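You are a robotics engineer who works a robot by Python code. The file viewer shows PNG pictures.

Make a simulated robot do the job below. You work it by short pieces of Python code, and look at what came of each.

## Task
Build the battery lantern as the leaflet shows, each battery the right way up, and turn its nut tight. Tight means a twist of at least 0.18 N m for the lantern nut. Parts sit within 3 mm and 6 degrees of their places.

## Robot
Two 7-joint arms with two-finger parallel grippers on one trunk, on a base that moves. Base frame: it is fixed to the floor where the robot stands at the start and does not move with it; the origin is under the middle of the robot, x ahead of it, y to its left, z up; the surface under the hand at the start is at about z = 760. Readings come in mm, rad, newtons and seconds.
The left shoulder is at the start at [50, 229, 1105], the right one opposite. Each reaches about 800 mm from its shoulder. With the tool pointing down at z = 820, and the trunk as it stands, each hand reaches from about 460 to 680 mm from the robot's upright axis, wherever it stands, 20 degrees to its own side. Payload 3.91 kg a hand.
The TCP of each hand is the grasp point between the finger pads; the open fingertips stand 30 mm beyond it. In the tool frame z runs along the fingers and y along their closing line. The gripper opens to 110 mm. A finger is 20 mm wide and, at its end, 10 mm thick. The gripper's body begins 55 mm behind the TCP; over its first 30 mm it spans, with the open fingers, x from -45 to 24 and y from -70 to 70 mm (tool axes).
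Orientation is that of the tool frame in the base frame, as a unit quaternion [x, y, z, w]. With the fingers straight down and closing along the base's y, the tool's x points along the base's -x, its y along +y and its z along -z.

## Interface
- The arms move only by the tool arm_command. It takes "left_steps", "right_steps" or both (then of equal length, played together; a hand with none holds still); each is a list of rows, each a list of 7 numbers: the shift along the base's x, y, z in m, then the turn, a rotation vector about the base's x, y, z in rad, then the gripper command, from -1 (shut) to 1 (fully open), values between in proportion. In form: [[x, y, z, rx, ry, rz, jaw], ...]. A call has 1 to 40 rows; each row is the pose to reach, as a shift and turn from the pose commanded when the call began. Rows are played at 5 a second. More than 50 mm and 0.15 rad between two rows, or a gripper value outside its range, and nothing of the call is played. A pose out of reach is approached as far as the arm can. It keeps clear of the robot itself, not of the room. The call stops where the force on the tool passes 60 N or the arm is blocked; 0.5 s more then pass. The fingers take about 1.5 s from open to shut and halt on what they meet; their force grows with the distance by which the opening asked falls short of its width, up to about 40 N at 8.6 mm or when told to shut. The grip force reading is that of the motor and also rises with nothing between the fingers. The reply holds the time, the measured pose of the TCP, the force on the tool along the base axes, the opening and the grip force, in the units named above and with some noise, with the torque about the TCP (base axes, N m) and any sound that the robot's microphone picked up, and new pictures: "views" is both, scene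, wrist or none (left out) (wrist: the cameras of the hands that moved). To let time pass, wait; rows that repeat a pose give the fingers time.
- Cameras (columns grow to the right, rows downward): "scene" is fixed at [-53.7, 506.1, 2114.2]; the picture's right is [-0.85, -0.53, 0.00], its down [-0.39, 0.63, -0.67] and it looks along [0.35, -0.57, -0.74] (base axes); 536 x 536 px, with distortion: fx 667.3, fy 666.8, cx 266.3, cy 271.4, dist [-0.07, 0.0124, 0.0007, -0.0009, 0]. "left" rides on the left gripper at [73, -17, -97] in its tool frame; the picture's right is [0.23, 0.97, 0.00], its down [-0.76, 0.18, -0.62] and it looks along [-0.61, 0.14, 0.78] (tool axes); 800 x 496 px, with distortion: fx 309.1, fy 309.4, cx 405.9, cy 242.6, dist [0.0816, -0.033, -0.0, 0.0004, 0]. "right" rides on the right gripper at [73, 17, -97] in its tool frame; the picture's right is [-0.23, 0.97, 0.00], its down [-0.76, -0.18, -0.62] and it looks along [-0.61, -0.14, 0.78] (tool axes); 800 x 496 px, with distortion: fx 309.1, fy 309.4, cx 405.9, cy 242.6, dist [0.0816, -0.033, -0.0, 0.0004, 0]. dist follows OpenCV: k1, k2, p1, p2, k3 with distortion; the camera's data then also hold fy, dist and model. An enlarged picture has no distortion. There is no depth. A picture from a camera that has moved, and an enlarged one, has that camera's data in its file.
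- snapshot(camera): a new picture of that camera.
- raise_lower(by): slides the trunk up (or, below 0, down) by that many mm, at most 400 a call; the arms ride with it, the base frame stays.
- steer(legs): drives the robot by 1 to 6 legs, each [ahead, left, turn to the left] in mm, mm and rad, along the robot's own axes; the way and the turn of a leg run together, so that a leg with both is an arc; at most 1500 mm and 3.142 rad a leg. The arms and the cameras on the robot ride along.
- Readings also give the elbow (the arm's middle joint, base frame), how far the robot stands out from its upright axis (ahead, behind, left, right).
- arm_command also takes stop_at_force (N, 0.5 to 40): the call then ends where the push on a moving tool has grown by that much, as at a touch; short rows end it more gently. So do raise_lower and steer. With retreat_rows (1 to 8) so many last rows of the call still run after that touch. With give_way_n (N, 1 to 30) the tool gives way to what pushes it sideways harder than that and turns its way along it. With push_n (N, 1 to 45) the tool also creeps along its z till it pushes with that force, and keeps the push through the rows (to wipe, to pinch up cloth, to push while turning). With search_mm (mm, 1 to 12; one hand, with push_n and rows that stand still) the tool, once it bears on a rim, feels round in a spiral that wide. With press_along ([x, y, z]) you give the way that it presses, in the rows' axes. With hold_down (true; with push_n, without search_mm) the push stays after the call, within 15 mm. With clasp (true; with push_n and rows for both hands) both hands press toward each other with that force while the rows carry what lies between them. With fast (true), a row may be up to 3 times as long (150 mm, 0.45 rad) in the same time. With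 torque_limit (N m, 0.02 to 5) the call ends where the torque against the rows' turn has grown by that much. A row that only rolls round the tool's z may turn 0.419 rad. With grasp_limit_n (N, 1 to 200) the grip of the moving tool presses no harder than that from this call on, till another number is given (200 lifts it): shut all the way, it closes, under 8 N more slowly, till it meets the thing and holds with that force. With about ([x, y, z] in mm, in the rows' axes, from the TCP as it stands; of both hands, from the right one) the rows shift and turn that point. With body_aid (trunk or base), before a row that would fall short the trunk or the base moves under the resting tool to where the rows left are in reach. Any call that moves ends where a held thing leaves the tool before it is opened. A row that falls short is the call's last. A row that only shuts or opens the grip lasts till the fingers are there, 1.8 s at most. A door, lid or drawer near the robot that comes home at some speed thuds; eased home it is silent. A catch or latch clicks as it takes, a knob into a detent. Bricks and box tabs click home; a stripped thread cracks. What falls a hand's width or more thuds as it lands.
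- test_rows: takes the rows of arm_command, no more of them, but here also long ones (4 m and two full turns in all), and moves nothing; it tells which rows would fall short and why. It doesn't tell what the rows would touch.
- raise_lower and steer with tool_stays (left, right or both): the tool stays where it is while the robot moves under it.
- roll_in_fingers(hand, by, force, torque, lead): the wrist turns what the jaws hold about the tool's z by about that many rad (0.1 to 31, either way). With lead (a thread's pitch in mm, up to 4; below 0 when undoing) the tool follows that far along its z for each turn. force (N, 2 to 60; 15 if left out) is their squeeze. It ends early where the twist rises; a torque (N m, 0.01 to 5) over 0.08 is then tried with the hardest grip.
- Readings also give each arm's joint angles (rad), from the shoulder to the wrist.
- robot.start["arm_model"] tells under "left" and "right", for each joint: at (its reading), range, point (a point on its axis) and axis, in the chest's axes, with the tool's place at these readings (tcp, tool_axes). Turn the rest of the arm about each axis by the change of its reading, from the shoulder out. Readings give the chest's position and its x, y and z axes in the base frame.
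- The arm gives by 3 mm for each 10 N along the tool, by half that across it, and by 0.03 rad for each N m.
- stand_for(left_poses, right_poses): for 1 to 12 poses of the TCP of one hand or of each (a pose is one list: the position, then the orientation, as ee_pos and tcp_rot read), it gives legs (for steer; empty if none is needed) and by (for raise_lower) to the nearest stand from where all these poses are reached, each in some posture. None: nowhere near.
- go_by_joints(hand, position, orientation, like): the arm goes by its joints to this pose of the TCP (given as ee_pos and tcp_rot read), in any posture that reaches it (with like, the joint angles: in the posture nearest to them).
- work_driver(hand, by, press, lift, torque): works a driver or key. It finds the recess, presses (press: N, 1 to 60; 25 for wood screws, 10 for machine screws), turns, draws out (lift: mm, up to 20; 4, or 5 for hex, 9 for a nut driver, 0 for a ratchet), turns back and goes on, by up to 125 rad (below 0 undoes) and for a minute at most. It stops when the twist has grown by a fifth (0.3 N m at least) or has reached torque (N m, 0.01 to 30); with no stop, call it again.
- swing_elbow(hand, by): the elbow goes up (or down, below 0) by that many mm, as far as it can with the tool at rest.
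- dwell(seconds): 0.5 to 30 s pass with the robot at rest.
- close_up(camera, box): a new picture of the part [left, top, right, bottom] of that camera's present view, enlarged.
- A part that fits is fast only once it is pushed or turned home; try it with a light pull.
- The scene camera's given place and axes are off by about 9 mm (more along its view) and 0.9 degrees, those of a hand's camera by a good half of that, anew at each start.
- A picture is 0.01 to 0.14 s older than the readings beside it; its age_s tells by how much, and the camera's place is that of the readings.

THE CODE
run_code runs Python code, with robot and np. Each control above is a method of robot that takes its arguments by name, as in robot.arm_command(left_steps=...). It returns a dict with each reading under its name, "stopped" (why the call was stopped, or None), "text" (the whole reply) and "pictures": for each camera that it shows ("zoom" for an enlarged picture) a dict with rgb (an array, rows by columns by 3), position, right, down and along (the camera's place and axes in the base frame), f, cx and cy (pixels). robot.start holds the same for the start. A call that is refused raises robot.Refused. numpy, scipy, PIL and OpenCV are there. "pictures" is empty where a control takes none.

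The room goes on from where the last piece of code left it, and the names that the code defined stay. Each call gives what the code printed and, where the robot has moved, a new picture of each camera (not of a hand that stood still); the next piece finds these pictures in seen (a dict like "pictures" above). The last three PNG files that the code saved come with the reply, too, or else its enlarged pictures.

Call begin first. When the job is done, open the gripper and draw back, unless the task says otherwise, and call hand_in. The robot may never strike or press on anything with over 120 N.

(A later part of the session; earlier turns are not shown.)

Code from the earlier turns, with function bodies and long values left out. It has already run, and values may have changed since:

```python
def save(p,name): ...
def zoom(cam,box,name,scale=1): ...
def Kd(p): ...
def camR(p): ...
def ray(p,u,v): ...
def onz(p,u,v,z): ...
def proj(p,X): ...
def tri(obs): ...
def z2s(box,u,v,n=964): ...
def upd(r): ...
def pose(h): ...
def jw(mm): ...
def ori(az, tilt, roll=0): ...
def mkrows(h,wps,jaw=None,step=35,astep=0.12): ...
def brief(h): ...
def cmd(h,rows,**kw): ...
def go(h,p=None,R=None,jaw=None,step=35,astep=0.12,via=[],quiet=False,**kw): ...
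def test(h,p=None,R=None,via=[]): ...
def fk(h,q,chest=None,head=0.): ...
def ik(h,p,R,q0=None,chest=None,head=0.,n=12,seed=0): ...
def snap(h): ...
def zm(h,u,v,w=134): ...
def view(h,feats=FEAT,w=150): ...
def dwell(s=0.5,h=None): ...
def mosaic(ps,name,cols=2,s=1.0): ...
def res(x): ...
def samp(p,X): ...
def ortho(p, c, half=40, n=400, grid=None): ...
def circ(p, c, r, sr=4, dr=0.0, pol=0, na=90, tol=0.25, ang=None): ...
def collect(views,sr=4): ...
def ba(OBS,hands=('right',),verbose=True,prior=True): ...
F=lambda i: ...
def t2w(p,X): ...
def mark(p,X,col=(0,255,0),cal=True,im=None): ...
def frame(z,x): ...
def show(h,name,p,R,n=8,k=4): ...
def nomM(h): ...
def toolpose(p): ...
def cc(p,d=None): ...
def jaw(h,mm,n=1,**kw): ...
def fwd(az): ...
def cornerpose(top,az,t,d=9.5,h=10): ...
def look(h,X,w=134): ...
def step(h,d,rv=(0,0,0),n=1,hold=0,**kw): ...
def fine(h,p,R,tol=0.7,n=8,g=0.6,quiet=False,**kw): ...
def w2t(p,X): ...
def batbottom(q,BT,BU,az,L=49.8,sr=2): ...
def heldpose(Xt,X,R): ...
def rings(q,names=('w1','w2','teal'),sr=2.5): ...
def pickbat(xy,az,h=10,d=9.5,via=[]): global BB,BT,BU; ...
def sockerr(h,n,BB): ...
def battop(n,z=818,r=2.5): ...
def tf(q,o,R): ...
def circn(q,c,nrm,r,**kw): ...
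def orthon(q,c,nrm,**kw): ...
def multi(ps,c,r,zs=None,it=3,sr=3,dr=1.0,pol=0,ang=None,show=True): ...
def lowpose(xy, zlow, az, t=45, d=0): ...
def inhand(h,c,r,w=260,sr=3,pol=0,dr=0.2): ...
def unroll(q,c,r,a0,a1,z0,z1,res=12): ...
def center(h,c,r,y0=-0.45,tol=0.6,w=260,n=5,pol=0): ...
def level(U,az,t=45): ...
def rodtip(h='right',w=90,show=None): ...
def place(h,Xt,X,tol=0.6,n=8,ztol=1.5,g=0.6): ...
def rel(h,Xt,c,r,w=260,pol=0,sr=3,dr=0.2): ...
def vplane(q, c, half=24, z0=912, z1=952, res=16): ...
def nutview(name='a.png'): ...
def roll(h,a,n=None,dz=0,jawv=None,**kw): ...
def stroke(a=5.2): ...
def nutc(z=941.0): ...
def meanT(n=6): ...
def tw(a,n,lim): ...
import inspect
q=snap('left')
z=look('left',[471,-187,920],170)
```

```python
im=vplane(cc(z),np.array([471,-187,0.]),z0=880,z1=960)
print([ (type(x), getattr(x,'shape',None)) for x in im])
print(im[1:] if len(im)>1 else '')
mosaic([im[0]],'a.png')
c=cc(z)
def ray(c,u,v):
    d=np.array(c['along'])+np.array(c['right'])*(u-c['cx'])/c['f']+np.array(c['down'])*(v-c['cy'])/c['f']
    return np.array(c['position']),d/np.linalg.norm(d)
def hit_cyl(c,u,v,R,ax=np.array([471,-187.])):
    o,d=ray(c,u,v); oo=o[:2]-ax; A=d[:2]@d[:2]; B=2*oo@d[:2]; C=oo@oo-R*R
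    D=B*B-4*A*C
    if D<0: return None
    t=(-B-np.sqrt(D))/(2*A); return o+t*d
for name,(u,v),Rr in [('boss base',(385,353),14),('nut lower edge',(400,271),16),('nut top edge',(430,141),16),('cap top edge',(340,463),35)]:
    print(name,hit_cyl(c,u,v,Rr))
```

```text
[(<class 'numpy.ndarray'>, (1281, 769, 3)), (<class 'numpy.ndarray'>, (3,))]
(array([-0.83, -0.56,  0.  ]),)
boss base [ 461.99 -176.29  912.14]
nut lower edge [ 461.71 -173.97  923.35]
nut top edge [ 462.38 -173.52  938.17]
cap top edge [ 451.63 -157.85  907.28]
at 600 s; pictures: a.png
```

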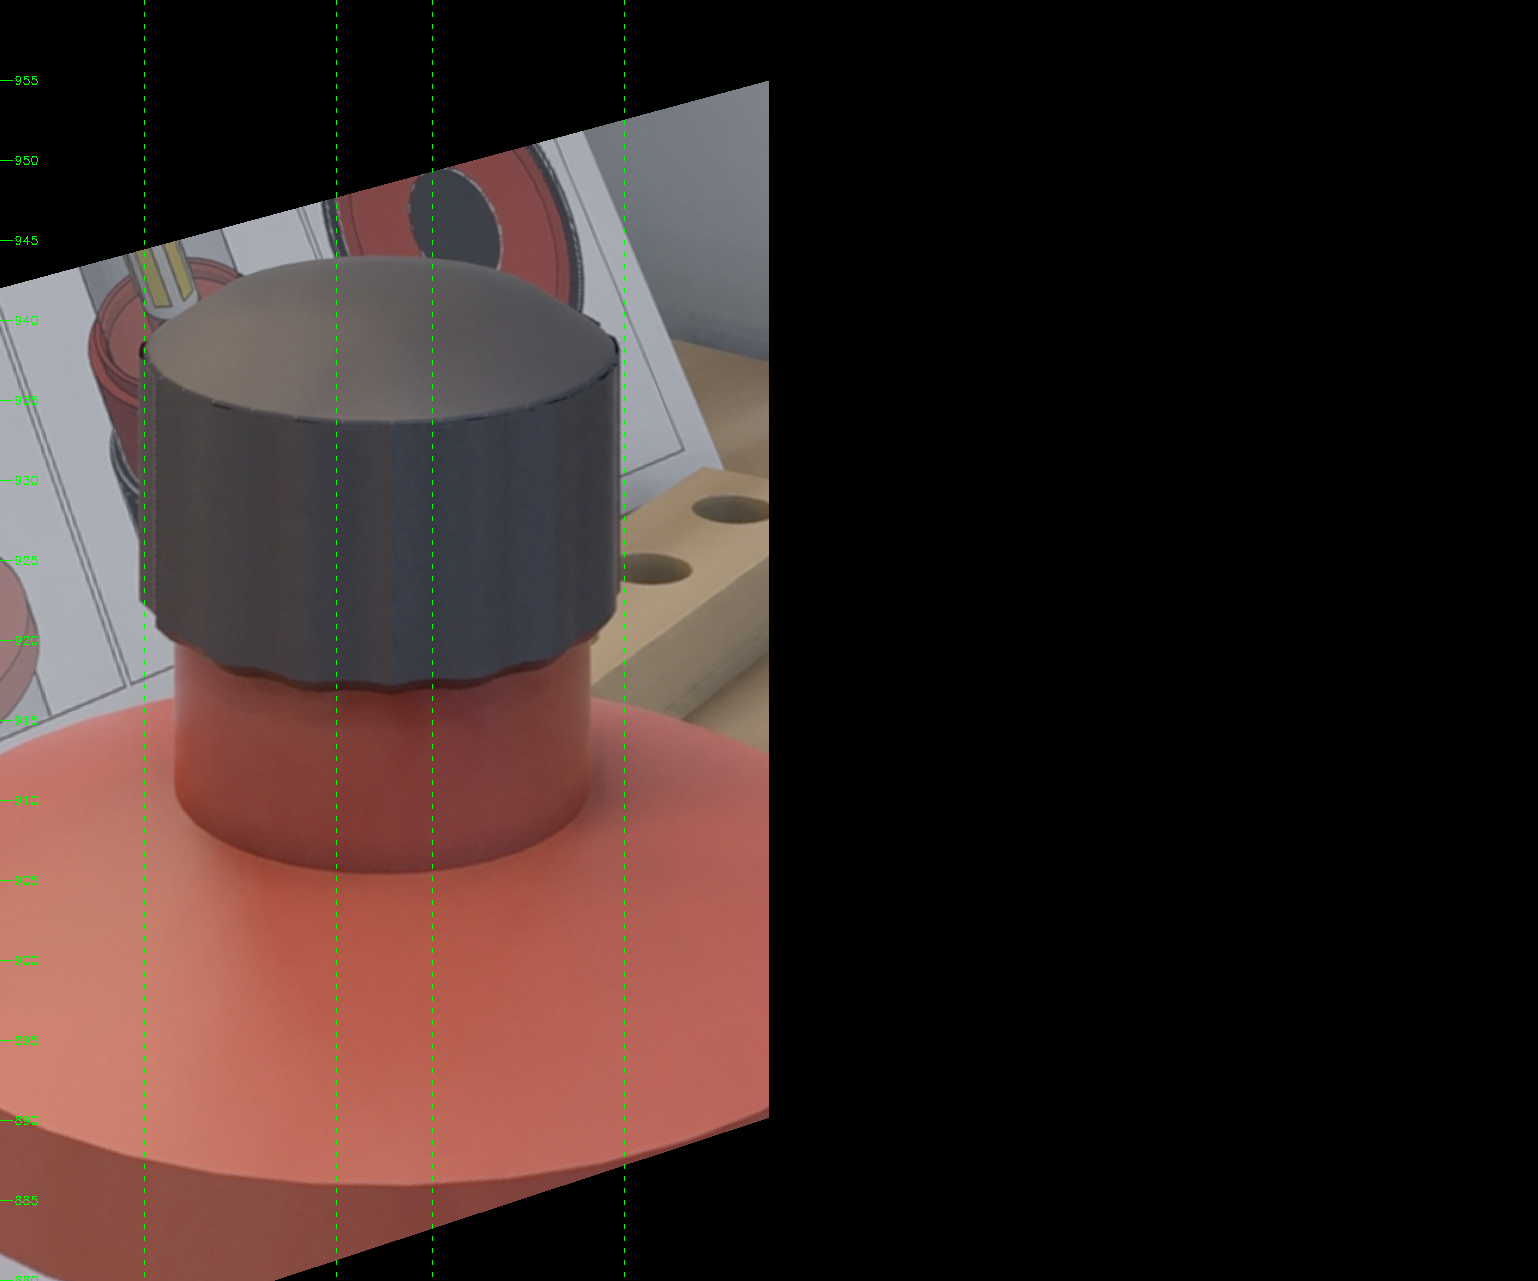

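```python
pr,Rr=pose('right')
print(test('right',[480,-330,1030],Rr))
r=go('right',[480,-330,1030],Rr,jaw=1.0)
r=go('left',[380,-20,960],ori(-48,72,180),jaw=1.0)
s=robot.snapshot(camera='scene')['pictures']['scene']['rgb']
s0=robot.start['pictures']['scene']['rgb']
from PIL import Image
A=np.concatenate([s0[130:536,0:380],s[130:536,0:380]],1)
Image.fromarray(A).resize((A.shape[1]*2,A.shape[0]*2),Image.LANCZOS).save('cmp.png')
```

```text
every row is in reach
{'stopped': None, 'text': 'every row is in reach', 'every row is in reach': '', 'pictures': {}}
  >> right joints allow a turn about the tool's z of: [1.396, -4.538]
right t 601.9 pos [ 481.8 -333.  1032.2] z [-0.01  0.02 -1.  ] F [0.7 0.3 0. ] T [0.03 0.   0.01] w 109.9 gf 0.1 q [ 1.55  1.   -1.29  1.6  -1.55  1.84  1.59] elb [ 230.3 -481.5 1143.7] stop None
  >> left joints allow a turn about the tool's z of: [2.269, -3.84]
left t 602.9 pos [379.9 -21.3 959.1] z [ 0.64 -0.71 -0.3 ] F [ 0.2 -0.5  0.1] T [0.02 0.   0.  ] w 110.0 gf 0.2 q [ 1.13  0.7  -1.67  2.36 -0.12 -0.88 -1.81] elb [ 278.1  414.2 1035.3] stop None
at 603 s; pictures: scene, right, left, cmp.png
```

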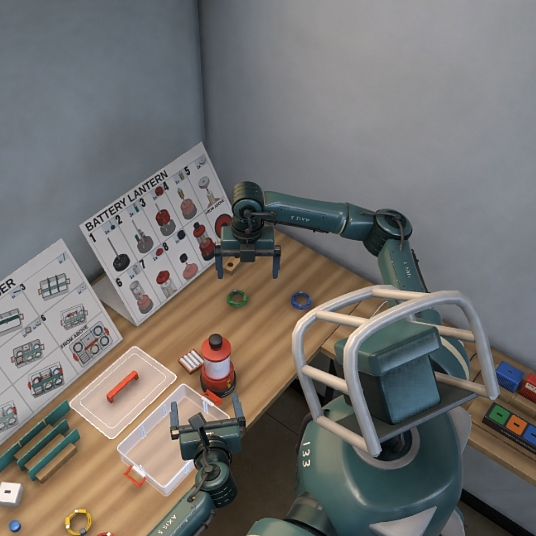

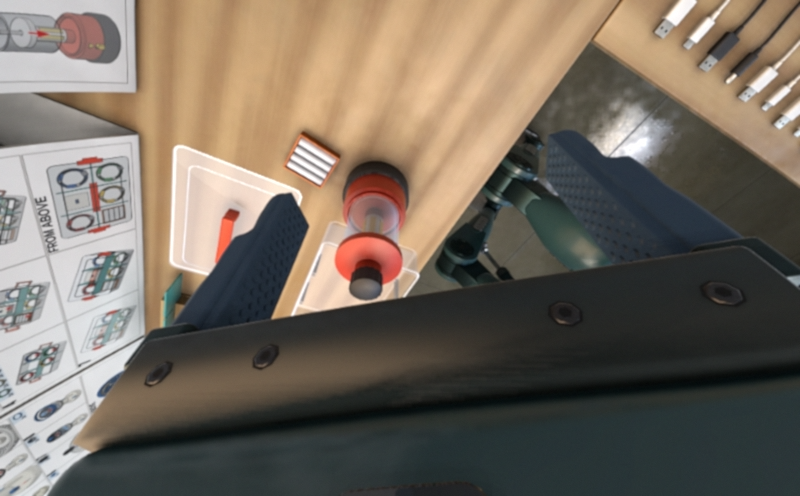

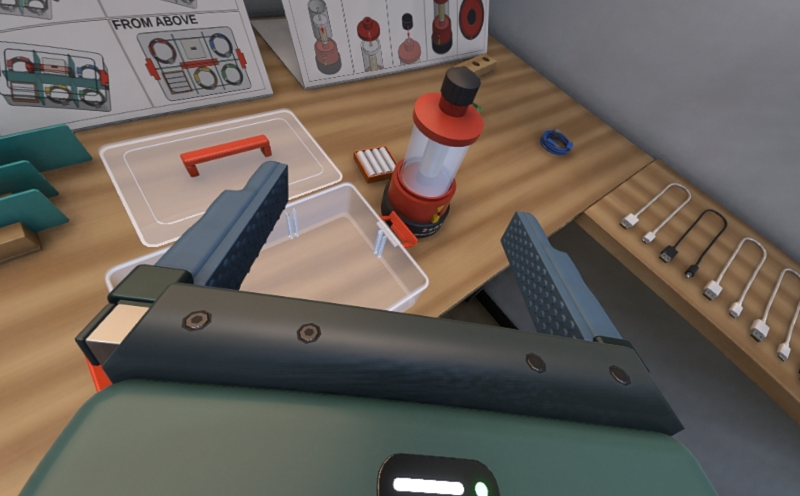

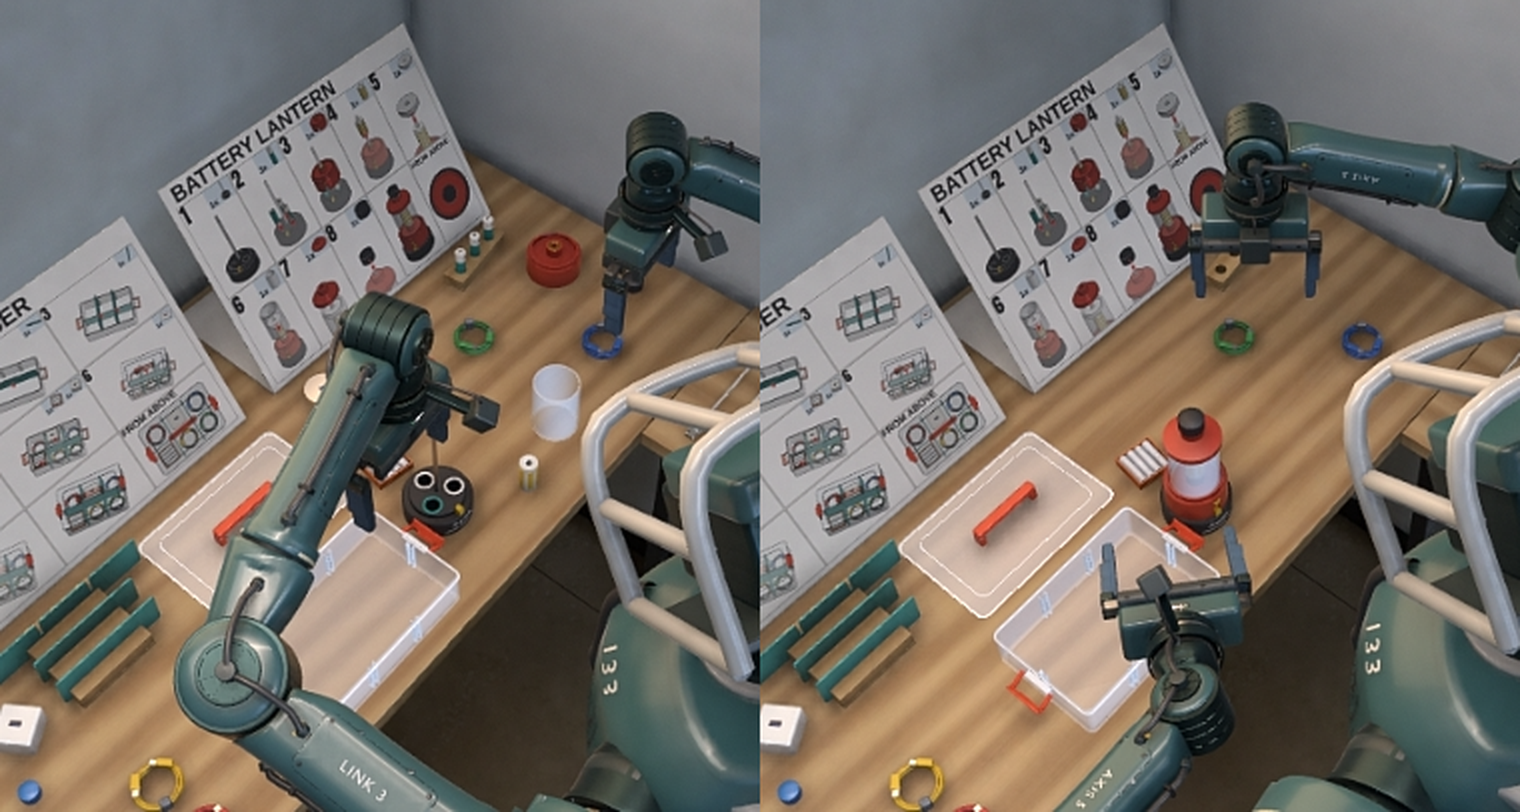

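Request:
hand_in()

```text
Handed in.
```

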